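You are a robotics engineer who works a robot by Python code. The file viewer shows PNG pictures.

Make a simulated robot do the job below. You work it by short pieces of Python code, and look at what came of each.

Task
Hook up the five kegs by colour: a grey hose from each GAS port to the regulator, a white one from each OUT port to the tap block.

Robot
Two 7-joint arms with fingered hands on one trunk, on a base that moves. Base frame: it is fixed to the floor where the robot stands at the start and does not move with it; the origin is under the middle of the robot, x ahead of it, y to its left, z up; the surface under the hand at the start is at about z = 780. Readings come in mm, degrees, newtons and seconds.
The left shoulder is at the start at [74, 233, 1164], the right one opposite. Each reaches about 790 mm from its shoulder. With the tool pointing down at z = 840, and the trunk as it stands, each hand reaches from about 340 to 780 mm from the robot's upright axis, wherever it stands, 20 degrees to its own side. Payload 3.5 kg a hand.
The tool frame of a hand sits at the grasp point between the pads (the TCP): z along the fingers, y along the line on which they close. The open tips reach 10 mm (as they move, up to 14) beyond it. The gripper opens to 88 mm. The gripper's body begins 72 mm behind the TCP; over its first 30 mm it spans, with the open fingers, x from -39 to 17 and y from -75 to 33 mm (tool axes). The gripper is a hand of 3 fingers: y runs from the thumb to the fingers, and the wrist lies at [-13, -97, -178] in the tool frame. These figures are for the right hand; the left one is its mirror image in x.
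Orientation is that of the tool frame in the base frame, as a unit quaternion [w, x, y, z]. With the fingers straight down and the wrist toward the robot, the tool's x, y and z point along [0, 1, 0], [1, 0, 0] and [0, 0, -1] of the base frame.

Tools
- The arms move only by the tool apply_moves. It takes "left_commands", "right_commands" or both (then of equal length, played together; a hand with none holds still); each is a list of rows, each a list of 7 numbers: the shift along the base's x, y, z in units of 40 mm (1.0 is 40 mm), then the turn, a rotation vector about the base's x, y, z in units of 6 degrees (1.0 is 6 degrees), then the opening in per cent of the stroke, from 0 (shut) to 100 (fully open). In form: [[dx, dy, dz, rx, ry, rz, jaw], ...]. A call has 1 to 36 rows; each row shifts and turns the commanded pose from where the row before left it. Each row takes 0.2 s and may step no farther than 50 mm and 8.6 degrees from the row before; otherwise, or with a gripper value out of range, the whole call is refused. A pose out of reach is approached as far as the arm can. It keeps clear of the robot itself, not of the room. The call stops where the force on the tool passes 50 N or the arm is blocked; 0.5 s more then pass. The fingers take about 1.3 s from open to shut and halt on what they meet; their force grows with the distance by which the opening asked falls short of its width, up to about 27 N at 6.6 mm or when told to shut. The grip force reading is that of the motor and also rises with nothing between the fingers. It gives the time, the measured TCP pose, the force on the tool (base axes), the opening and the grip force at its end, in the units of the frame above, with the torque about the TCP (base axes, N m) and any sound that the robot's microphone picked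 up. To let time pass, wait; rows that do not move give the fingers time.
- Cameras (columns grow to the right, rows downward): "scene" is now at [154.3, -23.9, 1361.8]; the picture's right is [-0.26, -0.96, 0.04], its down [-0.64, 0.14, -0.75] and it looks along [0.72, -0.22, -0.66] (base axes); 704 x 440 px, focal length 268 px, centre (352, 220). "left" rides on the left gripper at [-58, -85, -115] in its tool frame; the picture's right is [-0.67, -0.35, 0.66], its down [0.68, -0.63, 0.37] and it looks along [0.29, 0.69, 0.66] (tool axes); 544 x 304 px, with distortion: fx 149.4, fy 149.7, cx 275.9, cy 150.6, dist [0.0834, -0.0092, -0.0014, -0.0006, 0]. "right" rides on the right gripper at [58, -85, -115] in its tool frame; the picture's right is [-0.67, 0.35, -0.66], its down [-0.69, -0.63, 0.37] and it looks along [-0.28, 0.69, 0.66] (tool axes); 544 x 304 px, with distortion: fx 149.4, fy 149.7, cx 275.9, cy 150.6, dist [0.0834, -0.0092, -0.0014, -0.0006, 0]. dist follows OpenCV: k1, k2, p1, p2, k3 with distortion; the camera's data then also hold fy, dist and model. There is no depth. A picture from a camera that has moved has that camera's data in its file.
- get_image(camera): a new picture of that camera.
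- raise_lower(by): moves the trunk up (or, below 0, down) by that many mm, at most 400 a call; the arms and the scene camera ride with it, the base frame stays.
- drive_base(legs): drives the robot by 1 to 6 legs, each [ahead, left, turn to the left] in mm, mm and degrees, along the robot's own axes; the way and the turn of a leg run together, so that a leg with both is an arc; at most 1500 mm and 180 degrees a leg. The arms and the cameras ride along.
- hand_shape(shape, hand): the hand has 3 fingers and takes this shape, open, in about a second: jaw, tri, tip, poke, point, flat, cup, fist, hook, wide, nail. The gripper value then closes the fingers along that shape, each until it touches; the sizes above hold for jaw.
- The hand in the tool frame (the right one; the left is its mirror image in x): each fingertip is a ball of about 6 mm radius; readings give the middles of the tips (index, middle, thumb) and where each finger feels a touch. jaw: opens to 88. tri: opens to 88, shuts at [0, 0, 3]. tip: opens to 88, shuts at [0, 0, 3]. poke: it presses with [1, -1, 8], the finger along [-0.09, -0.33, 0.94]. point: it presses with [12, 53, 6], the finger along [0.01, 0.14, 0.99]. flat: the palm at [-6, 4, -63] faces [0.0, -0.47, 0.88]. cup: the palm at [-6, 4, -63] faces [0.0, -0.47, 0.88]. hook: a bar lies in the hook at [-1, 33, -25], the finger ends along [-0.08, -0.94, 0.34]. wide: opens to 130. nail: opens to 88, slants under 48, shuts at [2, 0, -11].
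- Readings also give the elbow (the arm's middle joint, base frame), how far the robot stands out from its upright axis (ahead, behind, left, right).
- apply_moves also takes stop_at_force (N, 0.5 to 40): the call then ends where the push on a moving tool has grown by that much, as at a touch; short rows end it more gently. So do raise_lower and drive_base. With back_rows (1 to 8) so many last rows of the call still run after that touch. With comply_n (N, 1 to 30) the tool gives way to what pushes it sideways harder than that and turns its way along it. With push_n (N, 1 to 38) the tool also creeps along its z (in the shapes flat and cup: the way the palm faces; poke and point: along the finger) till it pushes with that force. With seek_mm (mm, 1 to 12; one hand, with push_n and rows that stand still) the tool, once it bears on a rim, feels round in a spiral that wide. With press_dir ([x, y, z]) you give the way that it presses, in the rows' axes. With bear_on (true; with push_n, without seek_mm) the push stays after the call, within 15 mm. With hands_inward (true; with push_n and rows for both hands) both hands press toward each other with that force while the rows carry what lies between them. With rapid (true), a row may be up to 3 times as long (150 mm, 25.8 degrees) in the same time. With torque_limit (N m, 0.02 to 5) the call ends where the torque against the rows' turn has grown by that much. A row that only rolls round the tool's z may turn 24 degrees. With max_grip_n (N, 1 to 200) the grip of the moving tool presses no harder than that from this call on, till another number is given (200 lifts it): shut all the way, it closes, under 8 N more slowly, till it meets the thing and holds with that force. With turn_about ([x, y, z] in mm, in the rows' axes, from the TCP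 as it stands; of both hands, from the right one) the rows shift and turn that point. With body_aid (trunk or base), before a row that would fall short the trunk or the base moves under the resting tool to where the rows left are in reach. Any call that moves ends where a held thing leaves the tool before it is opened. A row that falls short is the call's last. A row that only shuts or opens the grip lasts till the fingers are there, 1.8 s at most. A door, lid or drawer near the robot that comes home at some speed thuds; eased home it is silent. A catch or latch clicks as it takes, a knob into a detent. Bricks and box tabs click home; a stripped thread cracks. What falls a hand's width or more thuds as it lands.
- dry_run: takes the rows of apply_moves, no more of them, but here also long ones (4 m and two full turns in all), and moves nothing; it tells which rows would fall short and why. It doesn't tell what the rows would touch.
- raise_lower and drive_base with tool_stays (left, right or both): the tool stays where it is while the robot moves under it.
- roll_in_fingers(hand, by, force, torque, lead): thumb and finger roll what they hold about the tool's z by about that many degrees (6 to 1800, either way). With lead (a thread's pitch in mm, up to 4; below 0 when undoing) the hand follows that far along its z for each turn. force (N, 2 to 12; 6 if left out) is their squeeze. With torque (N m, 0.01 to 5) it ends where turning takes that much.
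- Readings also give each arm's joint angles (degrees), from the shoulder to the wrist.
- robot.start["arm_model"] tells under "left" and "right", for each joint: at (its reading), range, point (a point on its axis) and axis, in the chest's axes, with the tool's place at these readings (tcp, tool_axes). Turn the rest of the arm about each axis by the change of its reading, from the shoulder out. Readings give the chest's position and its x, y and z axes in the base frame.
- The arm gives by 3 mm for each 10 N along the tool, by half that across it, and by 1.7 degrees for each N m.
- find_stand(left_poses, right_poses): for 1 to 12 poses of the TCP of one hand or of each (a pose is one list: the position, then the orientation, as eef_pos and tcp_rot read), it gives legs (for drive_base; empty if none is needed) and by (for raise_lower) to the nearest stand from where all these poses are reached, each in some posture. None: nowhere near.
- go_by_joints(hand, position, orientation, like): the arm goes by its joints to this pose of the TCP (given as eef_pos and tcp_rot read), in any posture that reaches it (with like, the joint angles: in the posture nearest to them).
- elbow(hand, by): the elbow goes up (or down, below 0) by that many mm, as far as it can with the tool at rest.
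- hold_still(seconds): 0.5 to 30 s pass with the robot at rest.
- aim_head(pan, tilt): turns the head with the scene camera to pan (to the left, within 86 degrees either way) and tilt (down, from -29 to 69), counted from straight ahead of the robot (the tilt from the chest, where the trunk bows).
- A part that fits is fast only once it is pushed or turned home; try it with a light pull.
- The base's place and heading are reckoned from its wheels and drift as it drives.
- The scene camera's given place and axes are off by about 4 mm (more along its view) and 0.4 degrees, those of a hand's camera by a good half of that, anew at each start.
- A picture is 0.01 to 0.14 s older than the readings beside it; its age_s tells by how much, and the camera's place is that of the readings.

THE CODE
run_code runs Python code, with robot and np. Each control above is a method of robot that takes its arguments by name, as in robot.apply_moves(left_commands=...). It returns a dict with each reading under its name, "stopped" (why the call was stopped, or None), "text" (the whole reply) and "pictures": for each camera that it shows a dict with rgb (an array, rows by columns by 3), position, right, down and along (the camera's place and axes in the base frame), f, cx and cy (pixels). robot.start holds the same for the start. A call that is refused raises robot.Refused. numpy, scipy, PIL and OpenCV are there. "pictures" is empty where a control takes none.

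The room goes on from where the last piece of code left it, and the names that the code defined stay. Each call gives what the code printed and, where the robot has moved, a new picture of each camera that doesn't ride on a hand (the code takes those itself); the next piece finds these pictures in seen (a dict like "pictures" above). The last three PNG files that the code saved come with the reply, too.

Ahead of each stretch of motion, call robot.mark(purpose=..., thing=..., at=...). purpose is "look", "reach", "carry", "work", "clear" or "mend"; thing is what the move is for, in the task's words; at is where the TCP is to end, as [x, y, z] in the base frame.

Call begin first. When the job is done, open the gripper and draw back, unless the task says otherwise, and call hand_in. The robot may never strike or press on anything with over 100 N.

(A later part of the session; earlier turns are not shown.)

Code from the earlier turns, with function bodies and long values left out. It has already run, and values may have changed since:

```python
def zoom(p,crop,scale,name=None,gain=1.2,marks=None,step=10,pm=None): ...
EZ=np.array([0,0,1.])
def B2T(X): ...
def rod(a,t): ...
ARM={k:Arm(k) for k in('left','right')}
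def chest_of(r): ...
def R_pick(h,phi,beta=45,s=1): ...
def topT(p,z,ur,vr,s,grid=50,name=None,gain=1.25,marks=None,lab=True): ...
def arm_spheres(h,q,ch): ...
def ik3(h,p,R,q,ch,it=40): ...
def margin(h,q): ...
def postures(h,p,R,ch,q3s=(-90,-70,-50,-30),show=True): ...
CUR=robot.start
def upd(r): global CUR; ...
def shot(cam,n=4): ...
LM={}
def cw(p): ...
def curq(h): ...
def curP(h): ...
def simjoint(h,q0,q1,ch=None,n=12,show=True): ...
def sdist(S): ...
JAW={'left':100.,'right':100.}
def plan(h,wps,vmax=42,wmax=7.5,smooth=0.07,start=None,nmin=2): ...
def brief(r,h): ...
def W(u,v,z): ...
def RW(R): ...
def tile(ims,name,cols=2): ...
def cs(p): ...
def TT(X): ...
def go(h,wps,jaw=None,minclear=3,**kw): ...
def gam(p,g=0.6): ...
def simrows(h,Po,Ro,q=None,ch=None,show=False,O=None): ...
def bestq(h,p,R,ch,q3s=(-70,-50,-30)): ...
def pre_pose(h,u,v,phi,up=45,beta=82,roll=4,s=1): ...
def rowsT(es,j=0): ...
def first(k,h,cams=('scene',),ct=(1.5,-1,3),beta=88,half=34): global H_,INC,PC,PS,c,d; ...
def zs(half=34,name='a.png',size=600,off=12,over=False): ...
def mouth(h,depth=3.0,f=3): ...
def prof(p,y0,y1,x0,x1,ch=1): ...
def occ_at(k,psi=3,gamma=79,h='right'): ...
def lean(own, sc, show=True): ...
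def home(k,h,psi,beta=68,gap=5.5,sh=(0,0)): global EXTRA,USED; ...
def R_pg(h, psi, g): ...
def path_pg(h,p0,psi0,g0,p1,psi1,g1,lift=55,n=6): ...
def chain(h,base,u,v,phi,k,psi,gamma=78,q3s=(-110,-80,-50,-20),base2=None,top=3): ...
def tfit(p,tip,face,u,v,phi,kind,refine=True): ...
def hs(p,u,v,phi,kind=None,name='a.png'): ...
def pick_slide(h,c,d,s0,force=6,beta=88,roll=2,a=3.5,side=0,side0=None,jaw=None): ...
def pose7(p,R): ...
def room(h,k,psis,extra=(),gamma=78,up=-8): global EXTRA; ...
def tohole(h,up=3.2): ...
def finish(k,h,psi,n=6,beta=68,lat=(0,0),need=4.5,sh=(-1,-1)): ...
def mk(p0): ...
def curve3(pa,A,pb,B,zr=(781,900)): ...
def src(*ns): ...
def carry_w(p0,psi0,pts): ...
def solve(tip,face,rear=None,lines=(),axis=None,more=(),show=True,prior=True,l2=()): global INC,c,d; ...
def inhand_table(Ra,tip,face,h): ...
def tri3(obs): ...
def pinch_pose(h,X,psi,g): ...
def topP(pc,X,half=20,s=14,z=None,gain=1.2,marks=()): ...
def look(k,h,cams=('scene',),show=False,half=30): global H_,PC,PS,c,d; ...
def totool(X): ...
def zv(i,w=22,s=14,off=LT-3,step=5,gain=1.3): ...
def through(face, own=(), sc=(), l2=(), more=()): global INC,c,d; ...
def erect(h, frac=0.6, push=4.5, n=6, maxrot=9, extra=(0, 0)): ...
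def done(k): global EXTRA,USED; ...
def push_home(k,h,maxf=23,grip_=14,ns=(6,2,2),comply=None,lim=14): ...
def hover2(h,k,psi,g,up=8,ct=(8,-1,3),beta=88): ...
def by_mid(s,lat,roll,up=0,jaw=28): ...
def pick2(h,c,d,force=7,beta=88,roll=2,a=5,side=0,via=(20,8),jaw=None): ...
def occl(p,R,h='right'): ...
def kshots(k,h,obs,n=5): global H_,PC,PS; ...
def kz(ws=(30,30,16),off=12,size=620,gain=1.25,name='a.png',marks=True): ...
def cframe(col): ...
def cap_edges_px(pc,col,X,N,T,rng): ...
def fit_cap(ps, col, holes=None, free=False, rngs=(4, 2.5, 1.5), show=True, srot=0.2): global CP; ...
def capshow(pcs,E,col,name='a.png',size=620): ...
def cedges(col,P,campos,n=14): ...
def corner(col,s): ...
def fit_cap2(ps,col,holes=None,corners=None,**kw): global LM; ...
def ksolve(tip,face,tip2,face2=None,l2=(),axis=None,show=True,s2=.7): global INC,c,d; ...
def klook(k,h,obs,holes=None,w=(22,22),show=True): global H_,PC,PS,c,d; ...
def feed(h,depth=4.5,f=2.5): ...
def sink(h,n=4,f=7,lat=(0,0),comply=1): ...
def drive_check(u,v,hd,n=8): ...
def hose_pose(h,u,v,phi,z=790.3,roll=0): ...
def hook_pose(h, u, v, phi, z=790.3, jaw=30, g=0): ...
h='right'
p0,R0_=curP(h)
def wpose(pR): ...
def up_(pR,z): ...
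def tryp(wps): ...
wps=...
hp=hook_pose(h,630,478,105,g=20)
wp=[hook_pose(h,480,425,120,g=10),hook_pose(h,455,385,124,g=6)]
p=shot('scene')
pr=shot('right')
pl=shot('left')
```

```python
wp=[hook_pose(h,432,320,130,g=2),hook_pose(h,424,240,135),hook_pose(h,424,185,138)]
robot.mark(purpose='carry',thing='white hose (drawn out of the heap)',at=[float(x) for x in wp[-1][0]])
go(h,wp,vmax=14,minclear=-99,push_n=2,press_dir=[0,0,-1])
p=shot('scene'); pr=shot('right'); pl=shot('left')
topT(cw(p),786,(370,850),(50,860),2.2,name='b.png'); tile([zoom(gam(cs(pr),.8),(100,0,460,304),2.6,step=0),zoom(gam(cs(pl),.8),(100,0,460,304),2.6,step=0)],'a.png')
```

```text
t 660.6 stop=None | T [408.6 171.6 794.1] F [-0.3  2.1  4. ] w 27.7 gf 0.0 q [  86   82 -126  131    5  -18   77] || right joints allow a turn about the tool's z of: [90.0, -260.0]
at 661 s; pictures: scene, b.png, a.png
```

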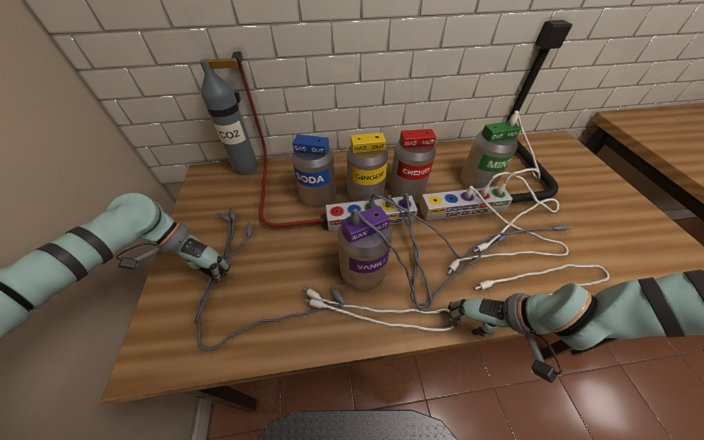

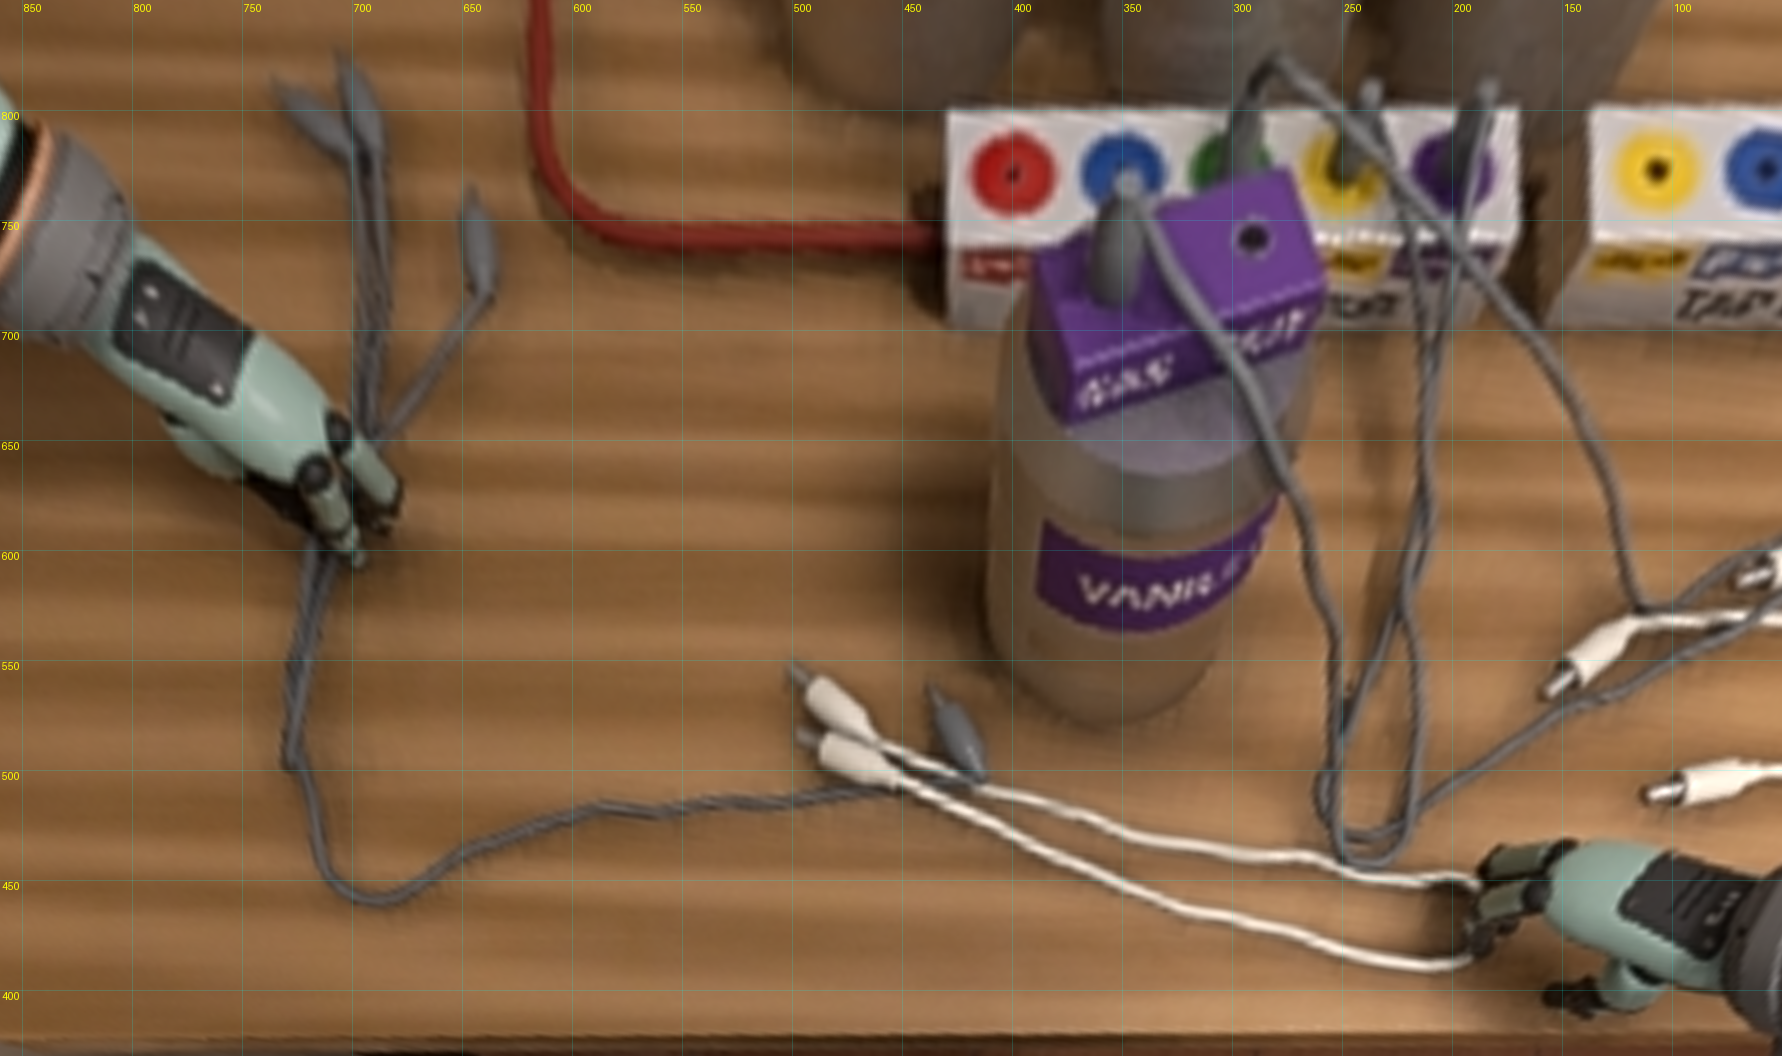

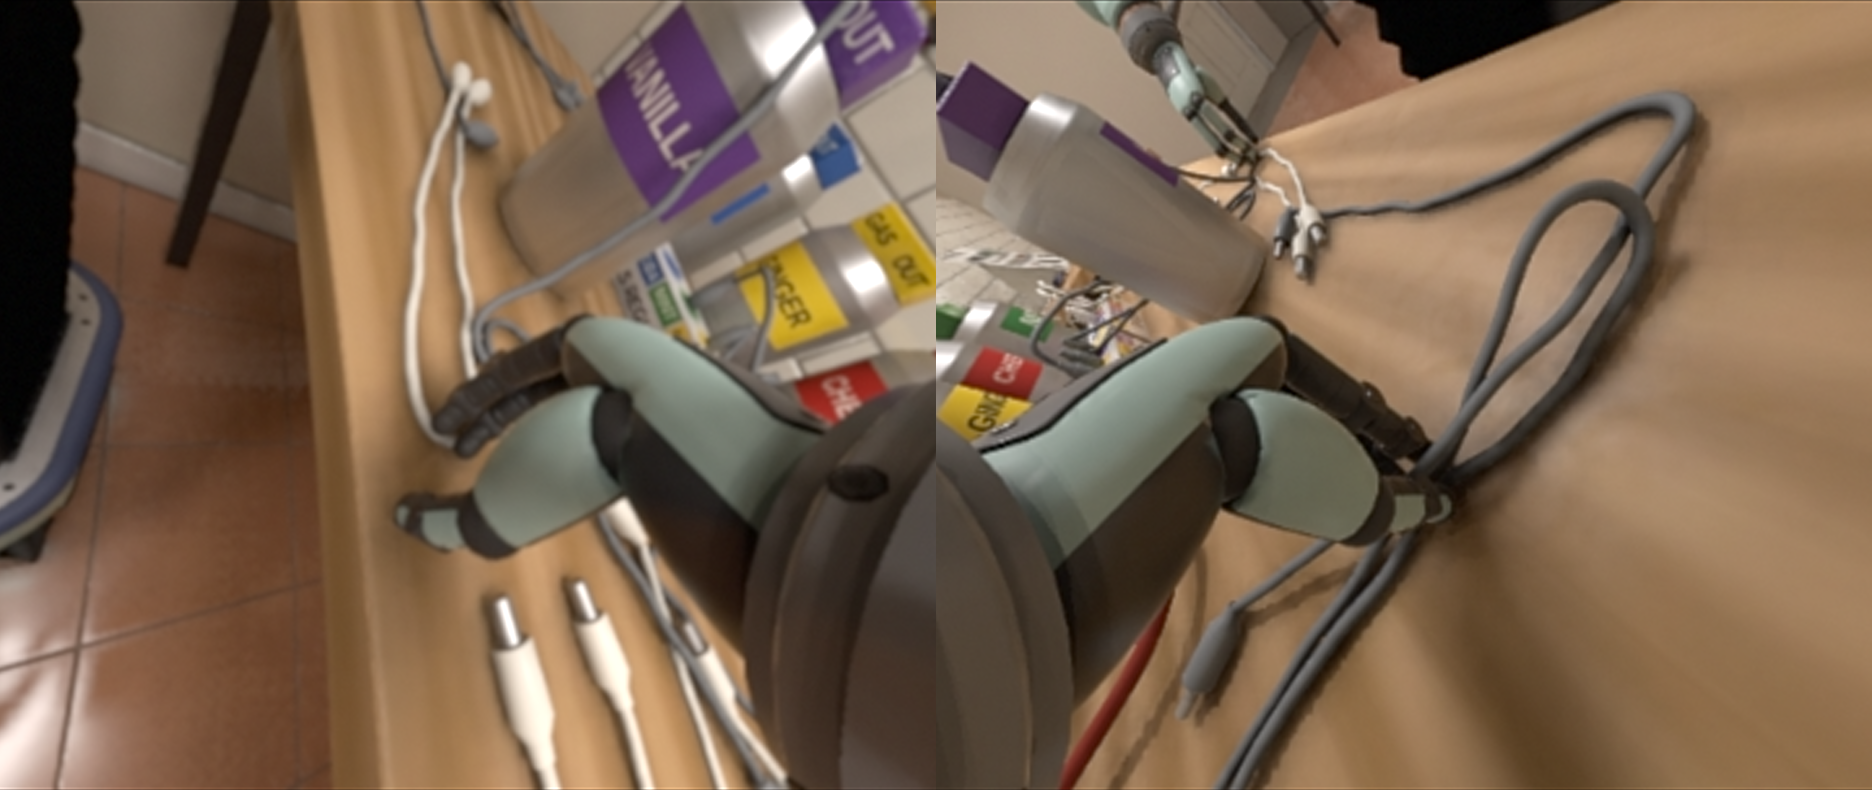

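```python
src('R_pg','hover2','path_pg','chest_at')
print(LM['Rblue'],B2T(LM['Rblue']),CUR['robot x, y, heading'])
for phi in (5,-15,-35,-55):
    chain('left',(115,440,-8),740,645,phi,'Rblue',-32,q3s=(110,80,50,20,-10),top=3)
```

```text
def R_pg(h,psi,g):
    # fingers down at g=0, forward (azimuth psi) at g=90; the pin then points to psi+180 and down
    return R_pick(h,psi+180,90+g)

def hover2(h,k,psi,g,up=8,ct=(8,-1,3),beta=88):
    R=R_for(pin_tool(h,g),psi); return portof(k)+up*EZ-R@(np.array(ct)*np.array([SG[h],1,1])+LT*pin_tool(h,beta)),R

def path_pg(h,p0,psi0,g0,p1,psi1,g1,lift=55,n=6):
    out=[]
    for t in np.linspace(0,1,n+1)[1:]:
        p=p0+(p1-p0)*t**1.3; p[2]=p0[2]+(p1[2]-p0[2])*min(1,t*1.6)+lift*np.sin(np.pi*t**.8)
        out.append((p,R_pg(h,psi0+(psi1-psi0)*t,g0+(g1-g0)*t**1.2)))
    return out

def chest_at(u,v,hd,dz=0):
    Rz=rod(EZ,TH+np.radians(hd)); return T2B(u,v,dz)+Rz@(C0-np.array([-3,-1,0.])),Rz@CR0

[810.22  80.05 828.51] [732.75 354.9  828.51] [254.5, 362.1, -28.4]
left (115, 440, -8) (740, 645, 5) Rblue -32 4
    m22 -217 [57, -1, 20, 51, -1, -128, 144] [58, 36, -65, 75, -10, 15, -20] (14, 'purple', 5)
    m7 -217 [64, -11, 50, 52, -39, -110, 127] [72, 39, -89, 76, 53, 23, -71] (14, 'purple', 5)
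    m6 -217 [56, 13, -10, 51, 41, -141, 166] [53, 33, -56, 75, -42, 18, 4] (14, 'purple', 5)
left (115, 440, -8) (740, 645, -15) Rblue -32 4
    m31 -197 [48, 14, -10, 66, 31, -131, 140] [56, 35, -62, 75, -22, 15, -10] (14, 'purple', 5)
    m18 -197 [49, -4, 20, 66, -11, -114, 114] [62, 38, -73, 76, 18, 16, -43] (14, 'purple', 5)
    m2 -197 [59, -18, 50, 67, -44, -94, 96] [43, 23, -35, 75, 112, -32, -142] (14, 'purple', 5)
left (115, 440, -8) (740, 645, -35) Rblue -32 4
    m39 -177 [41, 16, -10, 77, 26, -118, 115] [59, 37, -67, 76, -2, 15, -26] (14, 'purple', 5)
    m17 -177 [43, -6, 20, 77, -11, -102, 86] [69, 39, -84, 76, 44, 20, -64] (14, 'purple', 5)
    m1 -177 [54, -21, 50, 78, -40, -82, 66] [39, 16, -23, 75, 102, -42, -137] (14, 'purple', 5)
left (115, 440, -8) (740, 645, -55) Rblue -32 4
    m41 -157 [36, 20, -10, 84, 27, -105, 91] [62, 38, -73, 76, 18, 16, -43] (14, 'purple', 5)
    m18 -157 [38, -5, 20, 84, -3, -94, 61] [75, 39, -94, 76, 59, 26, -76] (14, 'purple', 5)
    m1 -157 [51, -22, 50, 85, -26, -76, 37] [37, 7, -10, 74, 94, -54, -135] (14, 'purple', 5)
at 661 s; pictures: none, as the robot has not moved
```

```python
h='left'; KIND='g'
p0,R0_=curP(h); pp=pre_pose(h,738,645,-10,up=32,beta=88,roll=2)
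wps=[(p0+45*EZ,R0_),(W(640,690,865),RW(R_pick(h,220,90))),(W(700,665,855),RW(R_pick(h,290,90))),pp]
go(h,wps,jaw=26,minclear=-99,dry=True)
q0=curq(h); ch=chest_of(CUR)
for q in postures(h,pp[0],pp[1],ch,q3s=(-40,-25,-10,5,20),show=True): pass
```

```text
28 rows {'qend': array([  60.,   31.,  -44.,   64.,   74., -139.,  170.]), 'err': 0.0, 'marg': 2, 'clear': (-37, 'lwall', 16)} every row is in reach
    [  59.   30.  -40.   64.  142.  141. -120.] m21 elbow [ 472.  704. 1002.] clear 23 rpipe 2
    [  59.   30.  -40.   64.   71. -141.  169.] m3 elbow [ 472.  704. 1002.] clear 23 rpipe 2
    [  54.   22.  -25.   64.  123.  143. -131.] m20 elbow [457. 681. 975.] clear 23 rpipe 2
    [  54.   22.  -25.   64.   56. -143.  161.] m10 elbow [457. 681. 975.] clear 23 rpipe 2
    [  52.   14.  -10.   64.  108.  140. -139.] m23 elbow [443. 649. 956.] clear 23 rpipe 2
    [  52.   14.  -10.   64.   35. -140.  149.] m23 elbow [443. 649. 956.] clear 23 rpipe 2
    [  52.    5.    5.   64.   96.  132. -142.] m27 elbow [431. 613. 947.] clear 23 rpipe 2
    [  52.    5.    5.   64.   13. -132.  134.] m27 elbow [431. 613. 947.] clear 23 rpipe 2
    [  53.   -4.   20.   64.   87.  122. -142.] m19 elbow [422. 575. 949.] clear 23 rpipe 2
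    [  53.   -4.   20.   64.   -9. -122.  121.] m19 elbow [422. 575. 949.] clear 23 rpipe 2
at 661 s; pictures: scene
```

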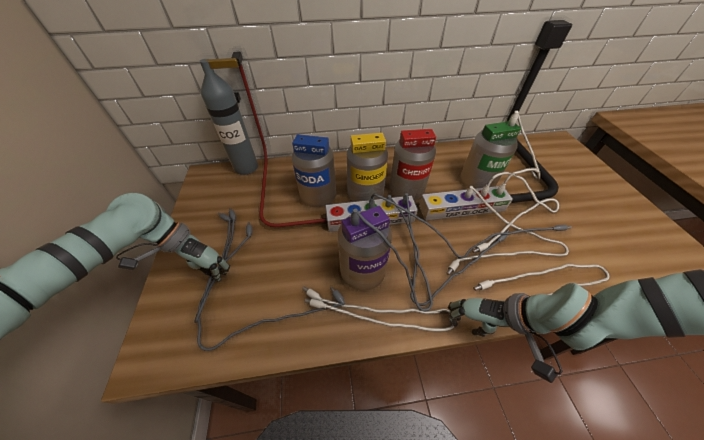

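```python
def show(h,wps,step=2):
    Po,Ro=plan(h,wps); q=curq(h); C,CR=chest_of(CUR)
    for i,(p_,R) in enumerate(zip(Po,Ro.as_matrix())):
        q,e=ARM[h].ik(CR.T@(p_-C),CR.T@R,q,margin=2); S,Ps=arm_spheres(h,q,(C,CR))
        if i%step==0 or i==len(Po)-1: print(i,TT(p_).round(0),q.round(0),round(e,2),sdist(S),'elbow',TT(Ps[3]).round(0))
show(h,wps)
qt=np.array([52,10,-3,64,25,-136,142.])
qs,e=ARM[h].ik(ch[1].T@(p0+60*EZ-ch[0]),ch[1].T@R0_,q0,margin=2); print(qs.round(0),sdist(arm_spheres(h,qs,ch)[0]))
print(simjoint(h,qs,qt))
```

```text
0 [604. 699. 794.] [ 41.  63. -43.  79. 137. -91. -65.] 0.0 (6, 'lwall', 16) elbow [ 389.  886. 1041.]
2 [607. 698. 837.] [ 42.  69. -41.  85. 138. -89. -57.] 0.0 (-8, 'lwall', 16) elbow [ 384.  900. 1065.]
4 [616. 696. 848.] [ 40.  72. -40.  90. 133. -77. -48.] 0.0 (-20, 'lwall', 16) elbow [ 372.  912. 1075.]
6 [625. 694. 854.] [ 38.  75. -40.  95. 125. -64. -36.] 0.0 (-29, 'lwall', 16) elbow [ 362.  922. 1085.]
8 [634. 692. 860.] [ 39.  78. -42. 100. 113. -54. -18.] 0.0 (-36, 'lwall', 16) elbow [ 356.  928. 1098.]
10 [644. 688. 864.] [ 41.  80. -46. 105.  96. -47.   6.] 0.0 (-37, 'lwall', 16) elbow [ 358.  929. 1108.]
12 [656. 683. 862.] [ 43.  78. -48. 107.  78. -50.  35.] 0.0 (-32, 'lwall', 16) elbow [ 365.  924. 1104.]
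14 [669. 678. 860.] [ 44.  74. -48. 108.  67. -60.  61.] 0.0 (-21, 'lwall', 16) elbow [ 376.  913. 1090.]
16 [682. 673. 858.] [ 46.  69. -48. 107.  62. -74.  82.] 0.0 (-5, 'lwall', 16) elbow [ 392.  897. 1074.]
18 [694. 667. 856.] [ 49.  63. -49. 104.  62. -89. 101.] 0.0 (17, 'lwall', 16) elbow [ 411.  875. 1060.]
20 [705. 662. 850.] [  52.   57.  -50.  100.   64. -102.  118.] 0.0 (44, 'lwall', 16) elbow [ 429.  848. 1047.]
22 [714. 658. 843.] [  55.   51.  -51.   93.   67. -115.  135.] 0.0 (56, 'rpipe', 2) elbow [ 445.  818. 1034.]
24 [723. 653. 835.] [  57.   44.  -51.   84.   72. -126.  151.] 0.0 (40, 'rpipe', 2) elbow [ 459.  785. 1025.]
26 [732. 648. 827.] [  61.   37.  -50.   72.   77. -134.  165.] 0.0 (28, 'rpipe', 2) elbow [ 471.  748. 1021.]
28 [737. 646. 822.] [  60.   31.  -44.   64.   74. -139.  170.] 0.0 (23, 'rpipe', 2) elbow [ 472.  721. 1010.]
[ 45.  69. -42.  85. 142. -94. -58.] (-8, 'lwall', 16)
[607. 685. 854.] (-8, 'lwall', 16)
[621. 684. 845.] (7, 'lwall', 16)
[636. 681. 839.] (24, 'lwall', 16)
[651. 677. 834.] (42, 'lwall', 16)
[666. 671. 830.] (48, 'table', 0)
[681. 664. 828.] (41, 'rpipe', 1)
[696. 656. 825.] (42, 'table', 0)
[709. 649. 824.] (41, 'table', 0)
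[721. 642. 822.] (41, 'table', 0)
[732. 637. 821.] (40, 'rpipe', 2)
[740. 633. 821.] (32, 'rpipe', 2)
[744. 631. 823.] (28, 'rpipe', 2)
[744. 630. 828.] (27, 'rpipe', 2)
(np.float64(15.50480443916757), np.float64(6.772769041704805), (-8, 'lwall', 16))
at 661 s; pictures: none, as the robot has not moved
```

```python
h='left'
robot.mark(purpose='clear',thing='grey hoses',at=[float(x) for x in p0+48*EZ])
r=upd(robot.apply_moves(left_commands=[[0,0,0,0,0,0,14],[0,0,0.02,0,0,0,26],[0,0,.15,0,0,0,26],[0,0,.4,0,0,0,26],[0,0,.4,0,0,0,26],[0,0,.2,0,0,0,26]])); JAW[h]=26; brief(r,h)
p=shot('scene'); pl=shot('left')
tile([topT(cw(p),786,(400,850),(380,860),1.8),zoom(gam(cs(pl),.8),(100,0,500,304),2.6,step=0)],'a.png'); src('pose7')
```

```text
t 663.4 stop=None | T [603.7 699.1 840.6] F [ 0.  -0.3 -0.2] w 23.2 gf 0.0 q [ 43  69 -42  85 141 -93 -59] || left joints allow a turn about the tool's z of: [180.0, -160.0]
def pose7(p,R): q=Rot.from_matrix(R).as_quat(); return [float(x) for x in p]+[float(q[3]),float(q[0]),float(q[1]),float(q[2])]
at 663 s; pictures: scene
```

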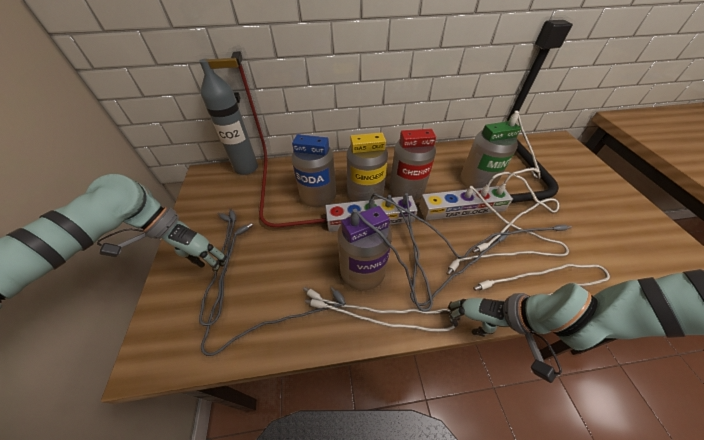

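```python
topT(cw(p),786,(400,850),(480,860),3,grid=25,name='a.png'); zoom(gam(cs(pl),.8),(100,0,500,304),3.6,step=0,name='b.png')
```

```text
at 663 s; pictures: a.png, b.png
```

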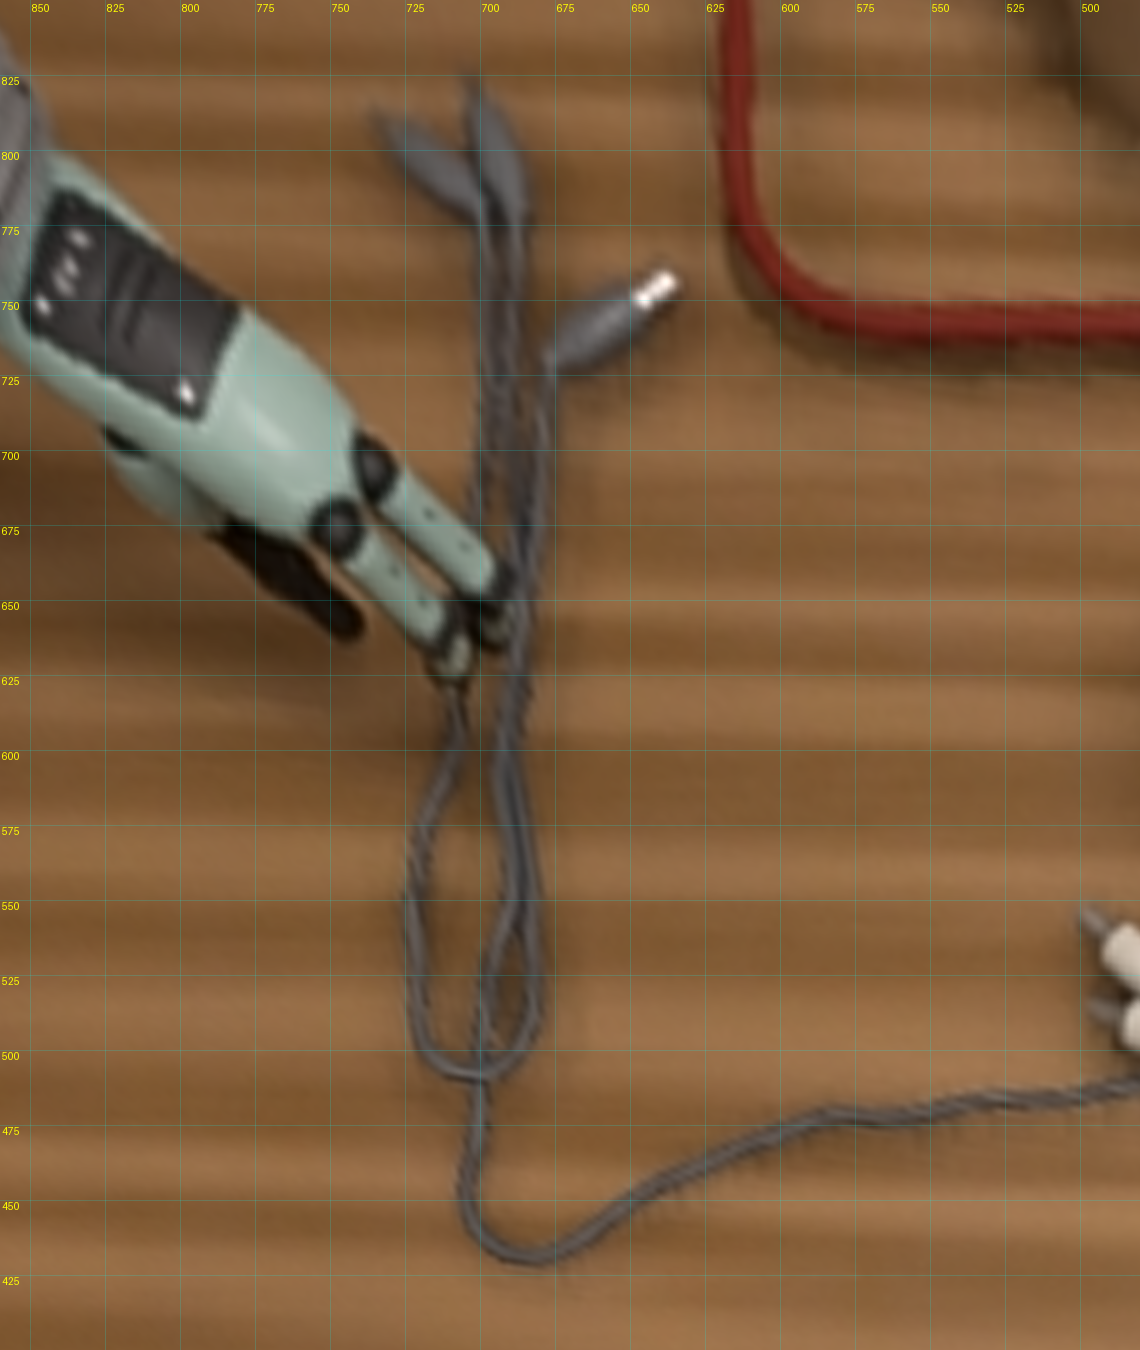

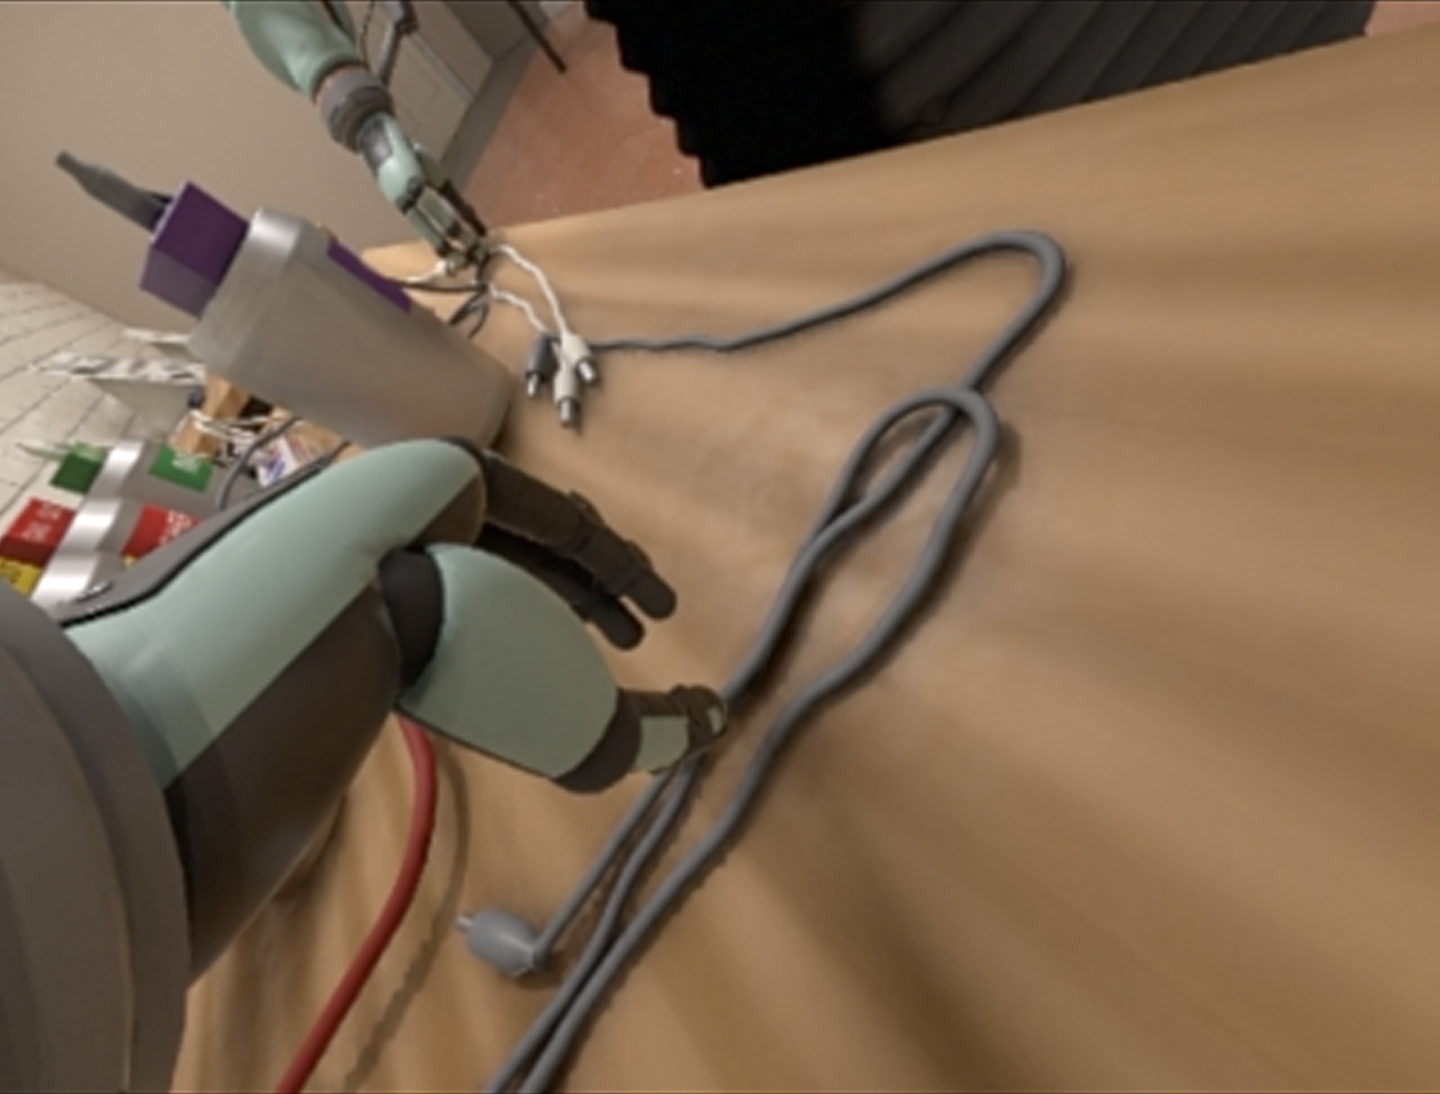

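```python
def thumb_pose(h,u,v,phi,jaw=26,roll=5,z=787.3):
    R=RW(R_pick(h,phi,90)); Rr=rod(R[:,0],np.radians(roll))@R
    if Rr[2,1]<0: Rr=rod(R[:,0],-np.radians(roll))@R
    return W(u,v,z)-Rr@np.array([0,-(7+.43*jaw),2.5]),Rr
ch=chest_of(CUR)
for phi in (-15,-35,-50):
  for (u,v) in ((555,706),(535,800)):
    P,R=thumb_pose(h,u,v,phi); print(phi,u,v,bestq(h,P,R,ch,q3s=(-40,-20,0,20)))
print(CUR['left_fingertips'])
```

```text
-15 555 706 ['[14, 4, 0, 113, 84, 142, -166] m5 c20', '[14, 4, 0, 113, 15, -142, 125] m21 c20', '[19, -20, 20, 113, 85, 109, -162] m2 c20', '[19, -20, 20, 113, -25, -109, 88] m2 c20']
-15 535 800 ['[22, 69, -40, 118, 158, 134, -101] m6 c-34', '[22, 69, -40, 118, 78, -134, 179] m-6 c-34', '[11, 54, -20, 117, 133, 147, -129] m17 c-6', '[11, 54, -20, 117, 71, -147, 170] m2 c-5', '[6, 28, 0, 117, 107, 144, -157] m15 c20', '[6, 28, 0, 117, 42, -145, 138] m19 c20', '[11, -1, 20, 117, 100, 119, -168] m4 c20', '[11, -1, 20, 117, 1, -119, 94] m22 c20']
-35 555 706 ['[25, 54, -40, 120, 139, 140, -123] m24 c13', '[25, 54, -40, 120, 66, -140, 164] m8 c13', '[14, 35, -20, 119, 117, 141, -149] m22 c20', '[14, 35, -20, 119, 47, -141, 141] m22 c20', '[9, 6, 0, 119, 105, 122, -167] m5 c20', '[9, 6, 0, 119, 10, -122, 98] m25 c20', '[14, -21, 20, 119, 103, 96, -175] m-3 c20', '[14, -21, 20, 119, -19, -96, 63] m2 c20']
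-35 535 800 ['[18, 75, -40, 122, 165, 112, -100] m0 c-50', '[18, 75, -40, 122, 58, -112, 153] m18 c-50', '[5, 60, -20, 122, 151, 119, -121] m12 c-30', '[5, 60, -20, 122, 52, -119, 140] m22 c-30', '[0, 33, 0, 121, 131, 121, -151] m21 c20', '[0, 33, 0, 121, 34, -121, 112] m22 c20', '[5, 2, 20, 122, 120, 107, -175] m-3 c20', '[5, 2, 20, 122, 8, -107, 73] m22 c20']
-50 555 706 ['[22, 59, -40, 123, 151, 120, -120] m13 c-6', '[22, 59, -40, 123, 52, -120, 142] m20 c-6', '[10, 40, -20, 122, 135, 122, -144] m21 c20', '[10, 40, -20, 122, 39, -122, 120] m21 c20', '[5, 10, 0, 122, 121, 111, -170] m2 c20', '[5, 10, 0, 122, 14, -111, 83] m22 c20', '[10, -19, 20, 122, 118, 91, 173] m0 c20', '[10, -19, 20, 122, -8, -91, 47] m4 c20']
-50 535 800 ['[14, 80, -40, 124, 170, 94, -99] m-5 c-61', '[14, 80, -40, 124, 46, -94, 137] m19 c-61', '[1, 66, -20, 124, 162, 99, -118] m1 c-48', '[1, 66, -20, 124, 43, -100, 123] m20 c-48', '[-4, 39, 0, 123, 148, 104, -149] m15 c20', '[-4, 39, 0, 123, 34, -104, 97] m20 c20', '[1, 6, 20, 124, 137, 99, 179] m-6 c20', '[1, 6, 20, 124, 18, -100, 60] m20 c20']
[[-6.2, 17.5, 3.1], [9.0, 17.3, 2.4], [-0.1, -18.0, 1.6]]
at 663 s; pictures: none, as the robot has not moved
```

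```python
tp=thumb_pose(h,555,706,-35); hv=up_(tp,30)
q,ok=ik3(h,hv[0],hv[1],[9,6,0,119,10,-122,98],ch); print(q.round(0),ok)
print(simjoint(h,curq(h),q))
```

```text
[  11.    8.    0.  122.   17. -132.  102.] True
[604. 685. 844.] (-8, 'lwall', 16)
[592. 672. 821.] (3, 'lwall', 16)
[585. 661. 803.] (16, 'lwall', 16)
[581. 649. 790.] (12, 'table', 0)
[581. 639. 782.] (1, 'table', 0)
[584. 630. 777.] (-4, 'table', 0)
[588. 623. 777.] (-5, 'table', 0)
[592. 621. 780.] (-1, 'table', 0)
[595. 624. 786.] (8, 'table', 0)
[597. 634. 793.] (18, 'table', 0)
[594. 652. 802.] (30, 'table', 0)
[586. 676. 812.] (42, 'table', 2)
[568. 707. 821.] (50, 'table', 2)
(np.float64(91.10578876316835), np.float64(44.40354800800469), (-8, 'lwall', 16))
at 663 s; pictures: none, as the robot has not moved
```

```python
for upz,q3 in ((70,0),(85,0),(85,-8)):
    hv=up_(tp,upz); q,ok=ik3(h,hv[0],hv[1],[9,6,q3,119,10,-122,98],ch); print(q.round(0),ok,margin(h,q))
    print(simjoint(h,curq(h),q,show=False))
for q in postures(h,*curP(h),ch,q3s=(-30,-20,-10,0),show=True): pass
```

```text
[  16.   11.    0.  127.   31. -149.  112.] True 15.164666021450103
(np.float64(74.53669662193501), np.float64(46.91619327338674), (-8, 'lwall', 16))
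[  18.   12.    0.  128.   39. -158.  118.] True 6.461726881366843
(np.float64(68.59685337182384), np.float64(39.06314886903533), (-8, 'lwall', 16))
[  18.   27.   -8.  128.   63. -168.  144.] False -3.9501010800918834
(np.float64(73.13494527808297), np.float64(36.86513727507099), (-8, 'lwall', 16))
    [  38.   63.  -30.   84. -107.  102.   63.] m57 elbow [ 385.  877. 1036.] clear 2 lwall 16
    [  38.   63.  -30.   84.  137. -102.  -53.] m27 elbow [ 385.  877. 1036.] clear 2 lwall 16
    [  35.   57.  -20.   84. -119.  112.   60.] m45 elbow [ 380.  864. 1009.] clear 15 lwall 16
    [  35.   57.  -20.   84.  134. -112.  -48.] m29 elbow [ 380.  864. 1009.] clear 15 lwall 16
    [  33.   49.  -10.   83. -133.  123.   54.] m30 elbow [377. 845. 980.] clear 34 lwall 16
    [  33.   49.  -10.   83.  132. -123.  -41.] m31 elbow [377. 845. 980.] clear 34 lwall 16
    [  32.   41.    0.   83. -153.  138.   43.] m11 elbow [376. 818. 953.] clear 61 lwall 16
    [  32.   41.    0.   83.  132. -138.  -32.] m25 elbow [376. 818. 953.] clear 61 lwall 16
at 663 s; pictures: none, as the robot has not moved
```

```python
p0,R0_=curP(h); hv=up_(tp,28)
wps=[(W(585,700,838),RW(R_pick(h,240,90))),hv]
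Po,Ro=plan(h,wps)
for q in ([35,57,-20,84,134,-112,-48],[33,49,-10,83,132,-123,-41]):
    s=simrows(h,Po[1:],Ro[1:],q=np.array(q,float)); print(len(Po),s)
```

```text
25 {'qend': array([  12.,   19.,   -7.,  122.,   32., -141.,  119.]), 'err': 0.0, 'marg': 16, 'clear': (-30, 'lwall', 16)}
25 {'qend': array([  11.,    7.,    1.,  122.,   15., -130.,  100.]), 'err': 0.0, 'marg': 16, 'clear': (15, 'lwall', 16)}
at 663 s; pictures: none, as the robot has not moved
```

```python
robot.mark(purpose='reach',thing='grey hose (its upper leg, to part its plugs)',at=[float(x) for x in tp[0]])
r=upd(robot.elbow(hand='left',by=-90)); brief(r,h); print(TT(np.array(CUR['left_elbow'])))
Po,Ro=plan(h,wps); print(simrows(h,Po[1:],Ro[1:])); go(h,wps,minclear=-99,dry=True)
```

```text
t 664.5 stop=None | T [603.3 699.3 840.7] F [-0.3  0.2 -0.2] w 23.2 gf 0.1 q [  32   49   -9   85  133 -124  -40]
[371.3 862.1 976. ]
{'qend': array([  11.,    6.,    1.,  122.,   14., -130.,   98.]), 'err': 0.0, 'marg': 16, 'clear': (19, 'lwall', 16)}
24 rows {'qend': array([  11.,    6.,    1.,  122.,   14., -130.,   98.]), 'err': 0.0, 'marg': 16, 'clear': (19, 'lwall', 16)} every row is in reach
at 664 s; pictures: scene
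```

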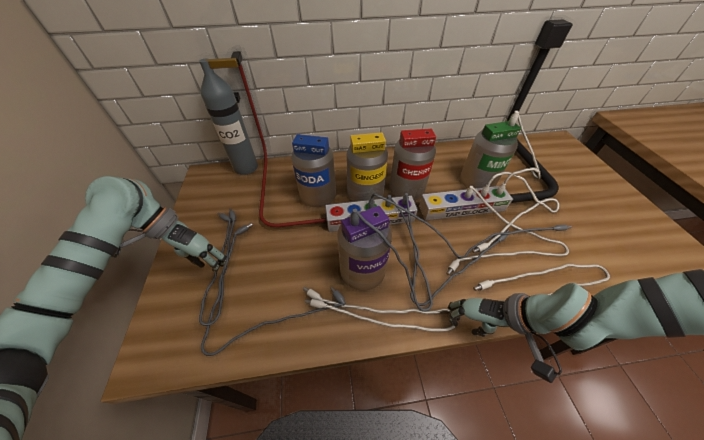

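```python
go(h,wps,minclear=-99)
p=shot('scene'); pl=shot('left')
tile([topT(cw(p),786,(400,850),(480,860),2,grid=25),zoom(gam(cs(pl),.8),(130,40,460,304),3.4,step=0,marks=[W(555,706,784)])],'a.png')
```

```text
t 670.3 stop=None | T [563.1 721.9 819.4] F [0.5 0.2 0.5] w 23.2 gf 0.1 q [  11    9   -1  123   19 -133  103] || left joints allow a turn about the tool's z of: [350.0, -40.0]
at 670 s; pictures: scene
```

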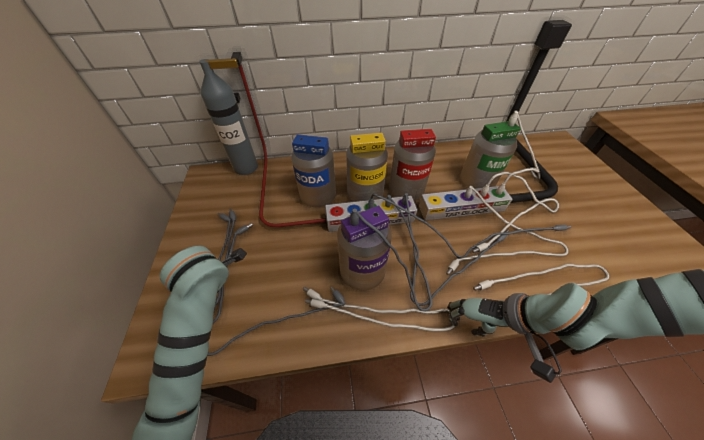

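```python
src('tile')
zoom(gam(cs(pl),.8),(130,40,460,304),3.4,step=0,marks=[W(555,706,784)],name='b.png')
```

```text
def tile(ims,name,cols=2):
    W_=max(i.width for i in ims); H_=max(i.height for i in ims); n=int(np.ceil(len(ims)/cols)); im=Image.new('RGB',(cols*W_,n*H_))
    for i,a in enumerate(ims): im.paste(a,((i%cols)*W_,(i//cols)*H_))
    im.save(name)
at 670 s; pictures: b.png
```

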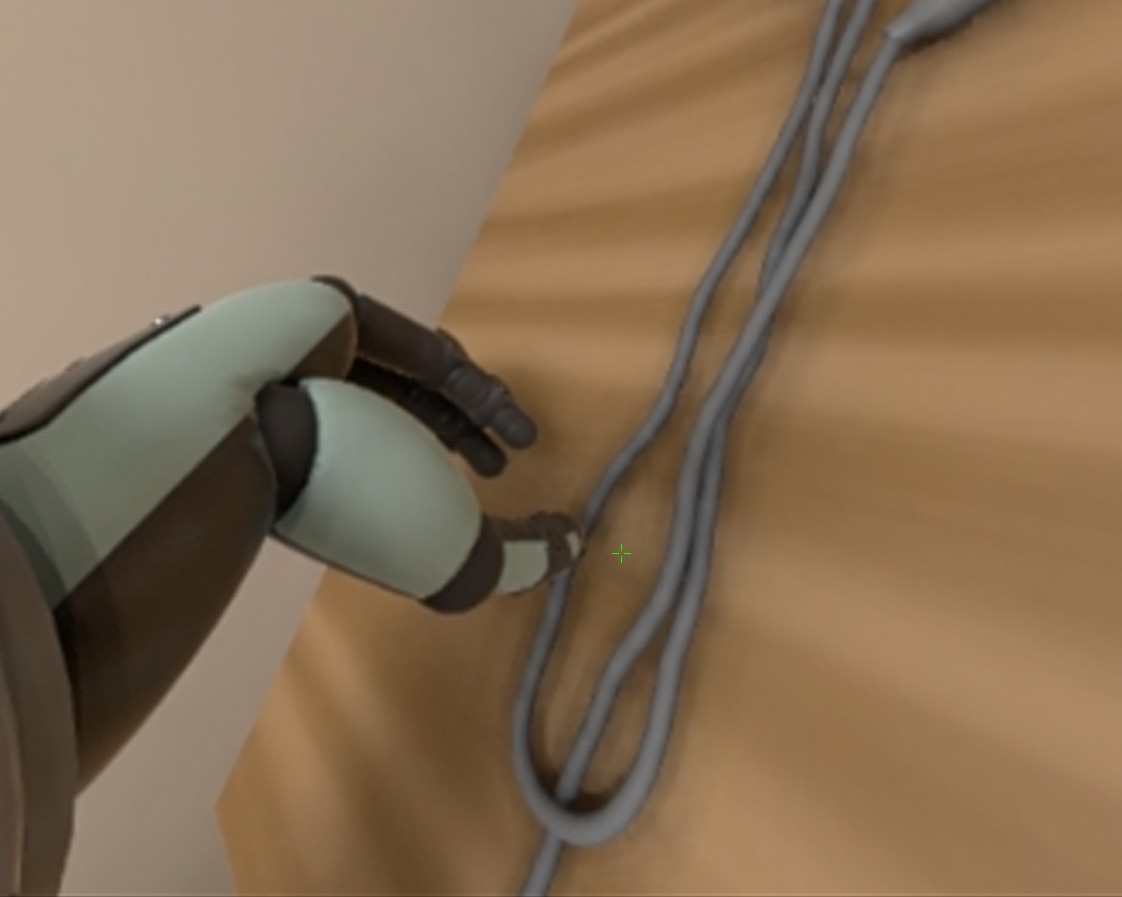

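```python
wp=[thumb_pose(h,600,712,-35),thumb_pose(h,650,730,-38),thumb_pose(h,685,755,-42)]
go(h,[up_(tp,7)],vmax=14,minclear=-99,check=False)
go(h,[up_(tp,-6)],vmax=3,stop_at_force=2,smooth=0,minclear=-99,check=False)
robot.mark(purpose='work',thing='grey hose (part its plugs)',at=[float(x) for x in wp[-1][0]])
go(h,wp,vmax=14,minclear=-99,push_n=2,press_dir=[0,0,-1])
p=shot('scene'); pl=shot('left')
topT(cw(p),786,(400,880),(480,860),2,grid=25,name='a.png'); zoom(gam(cs(pl),.8),(130,0,460,304),3.4,step=0,name='b.png')
```

```text
t 671.4 stop=None | T [566.7 718.4 798.6] F [ 0.  -0.6 -0.7] w 23.2 gf 0.0 q [  10   10   -3  120   16 -128  105] || left joints allow a turn about the tool's z of: [350.0, -40.0]
t 673.0 stop=stopped in row 5 (left hand): the force on the tool changed by as much as was asked; the commanded pose now lies on the row's line, as far along as the tool got | T [566.1 720.7 791.6] F [-0.1 -0.5  1.2] w 23.3 gf 0.1 q [   9   12   -4  119   17 -128  106] || left_touch: [-, -, [-3.0, -20.9, 9.5]] ; left joints allow a turn about the tool's z of: [350.0, -40.0] ; stopped in row 5 (left hand): the force on the tool changed by as much as was asked; the commanded pose now lies on the row's line, as far along as the tool got
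t 675.8 stop=None | T [698.1 767.2 791. ] F [-1.4 -1.8  1.8] w 22.4 gf 0.0 q [  26   24    0   92   22 -108   94] || left_touch: [-, -, [-3.4, -20.7, 10.1]] ; left joints allow a turn about the tool's z of: [170.0, -90.0]
at 676 s; pictures: scene, a.png, b.png
```

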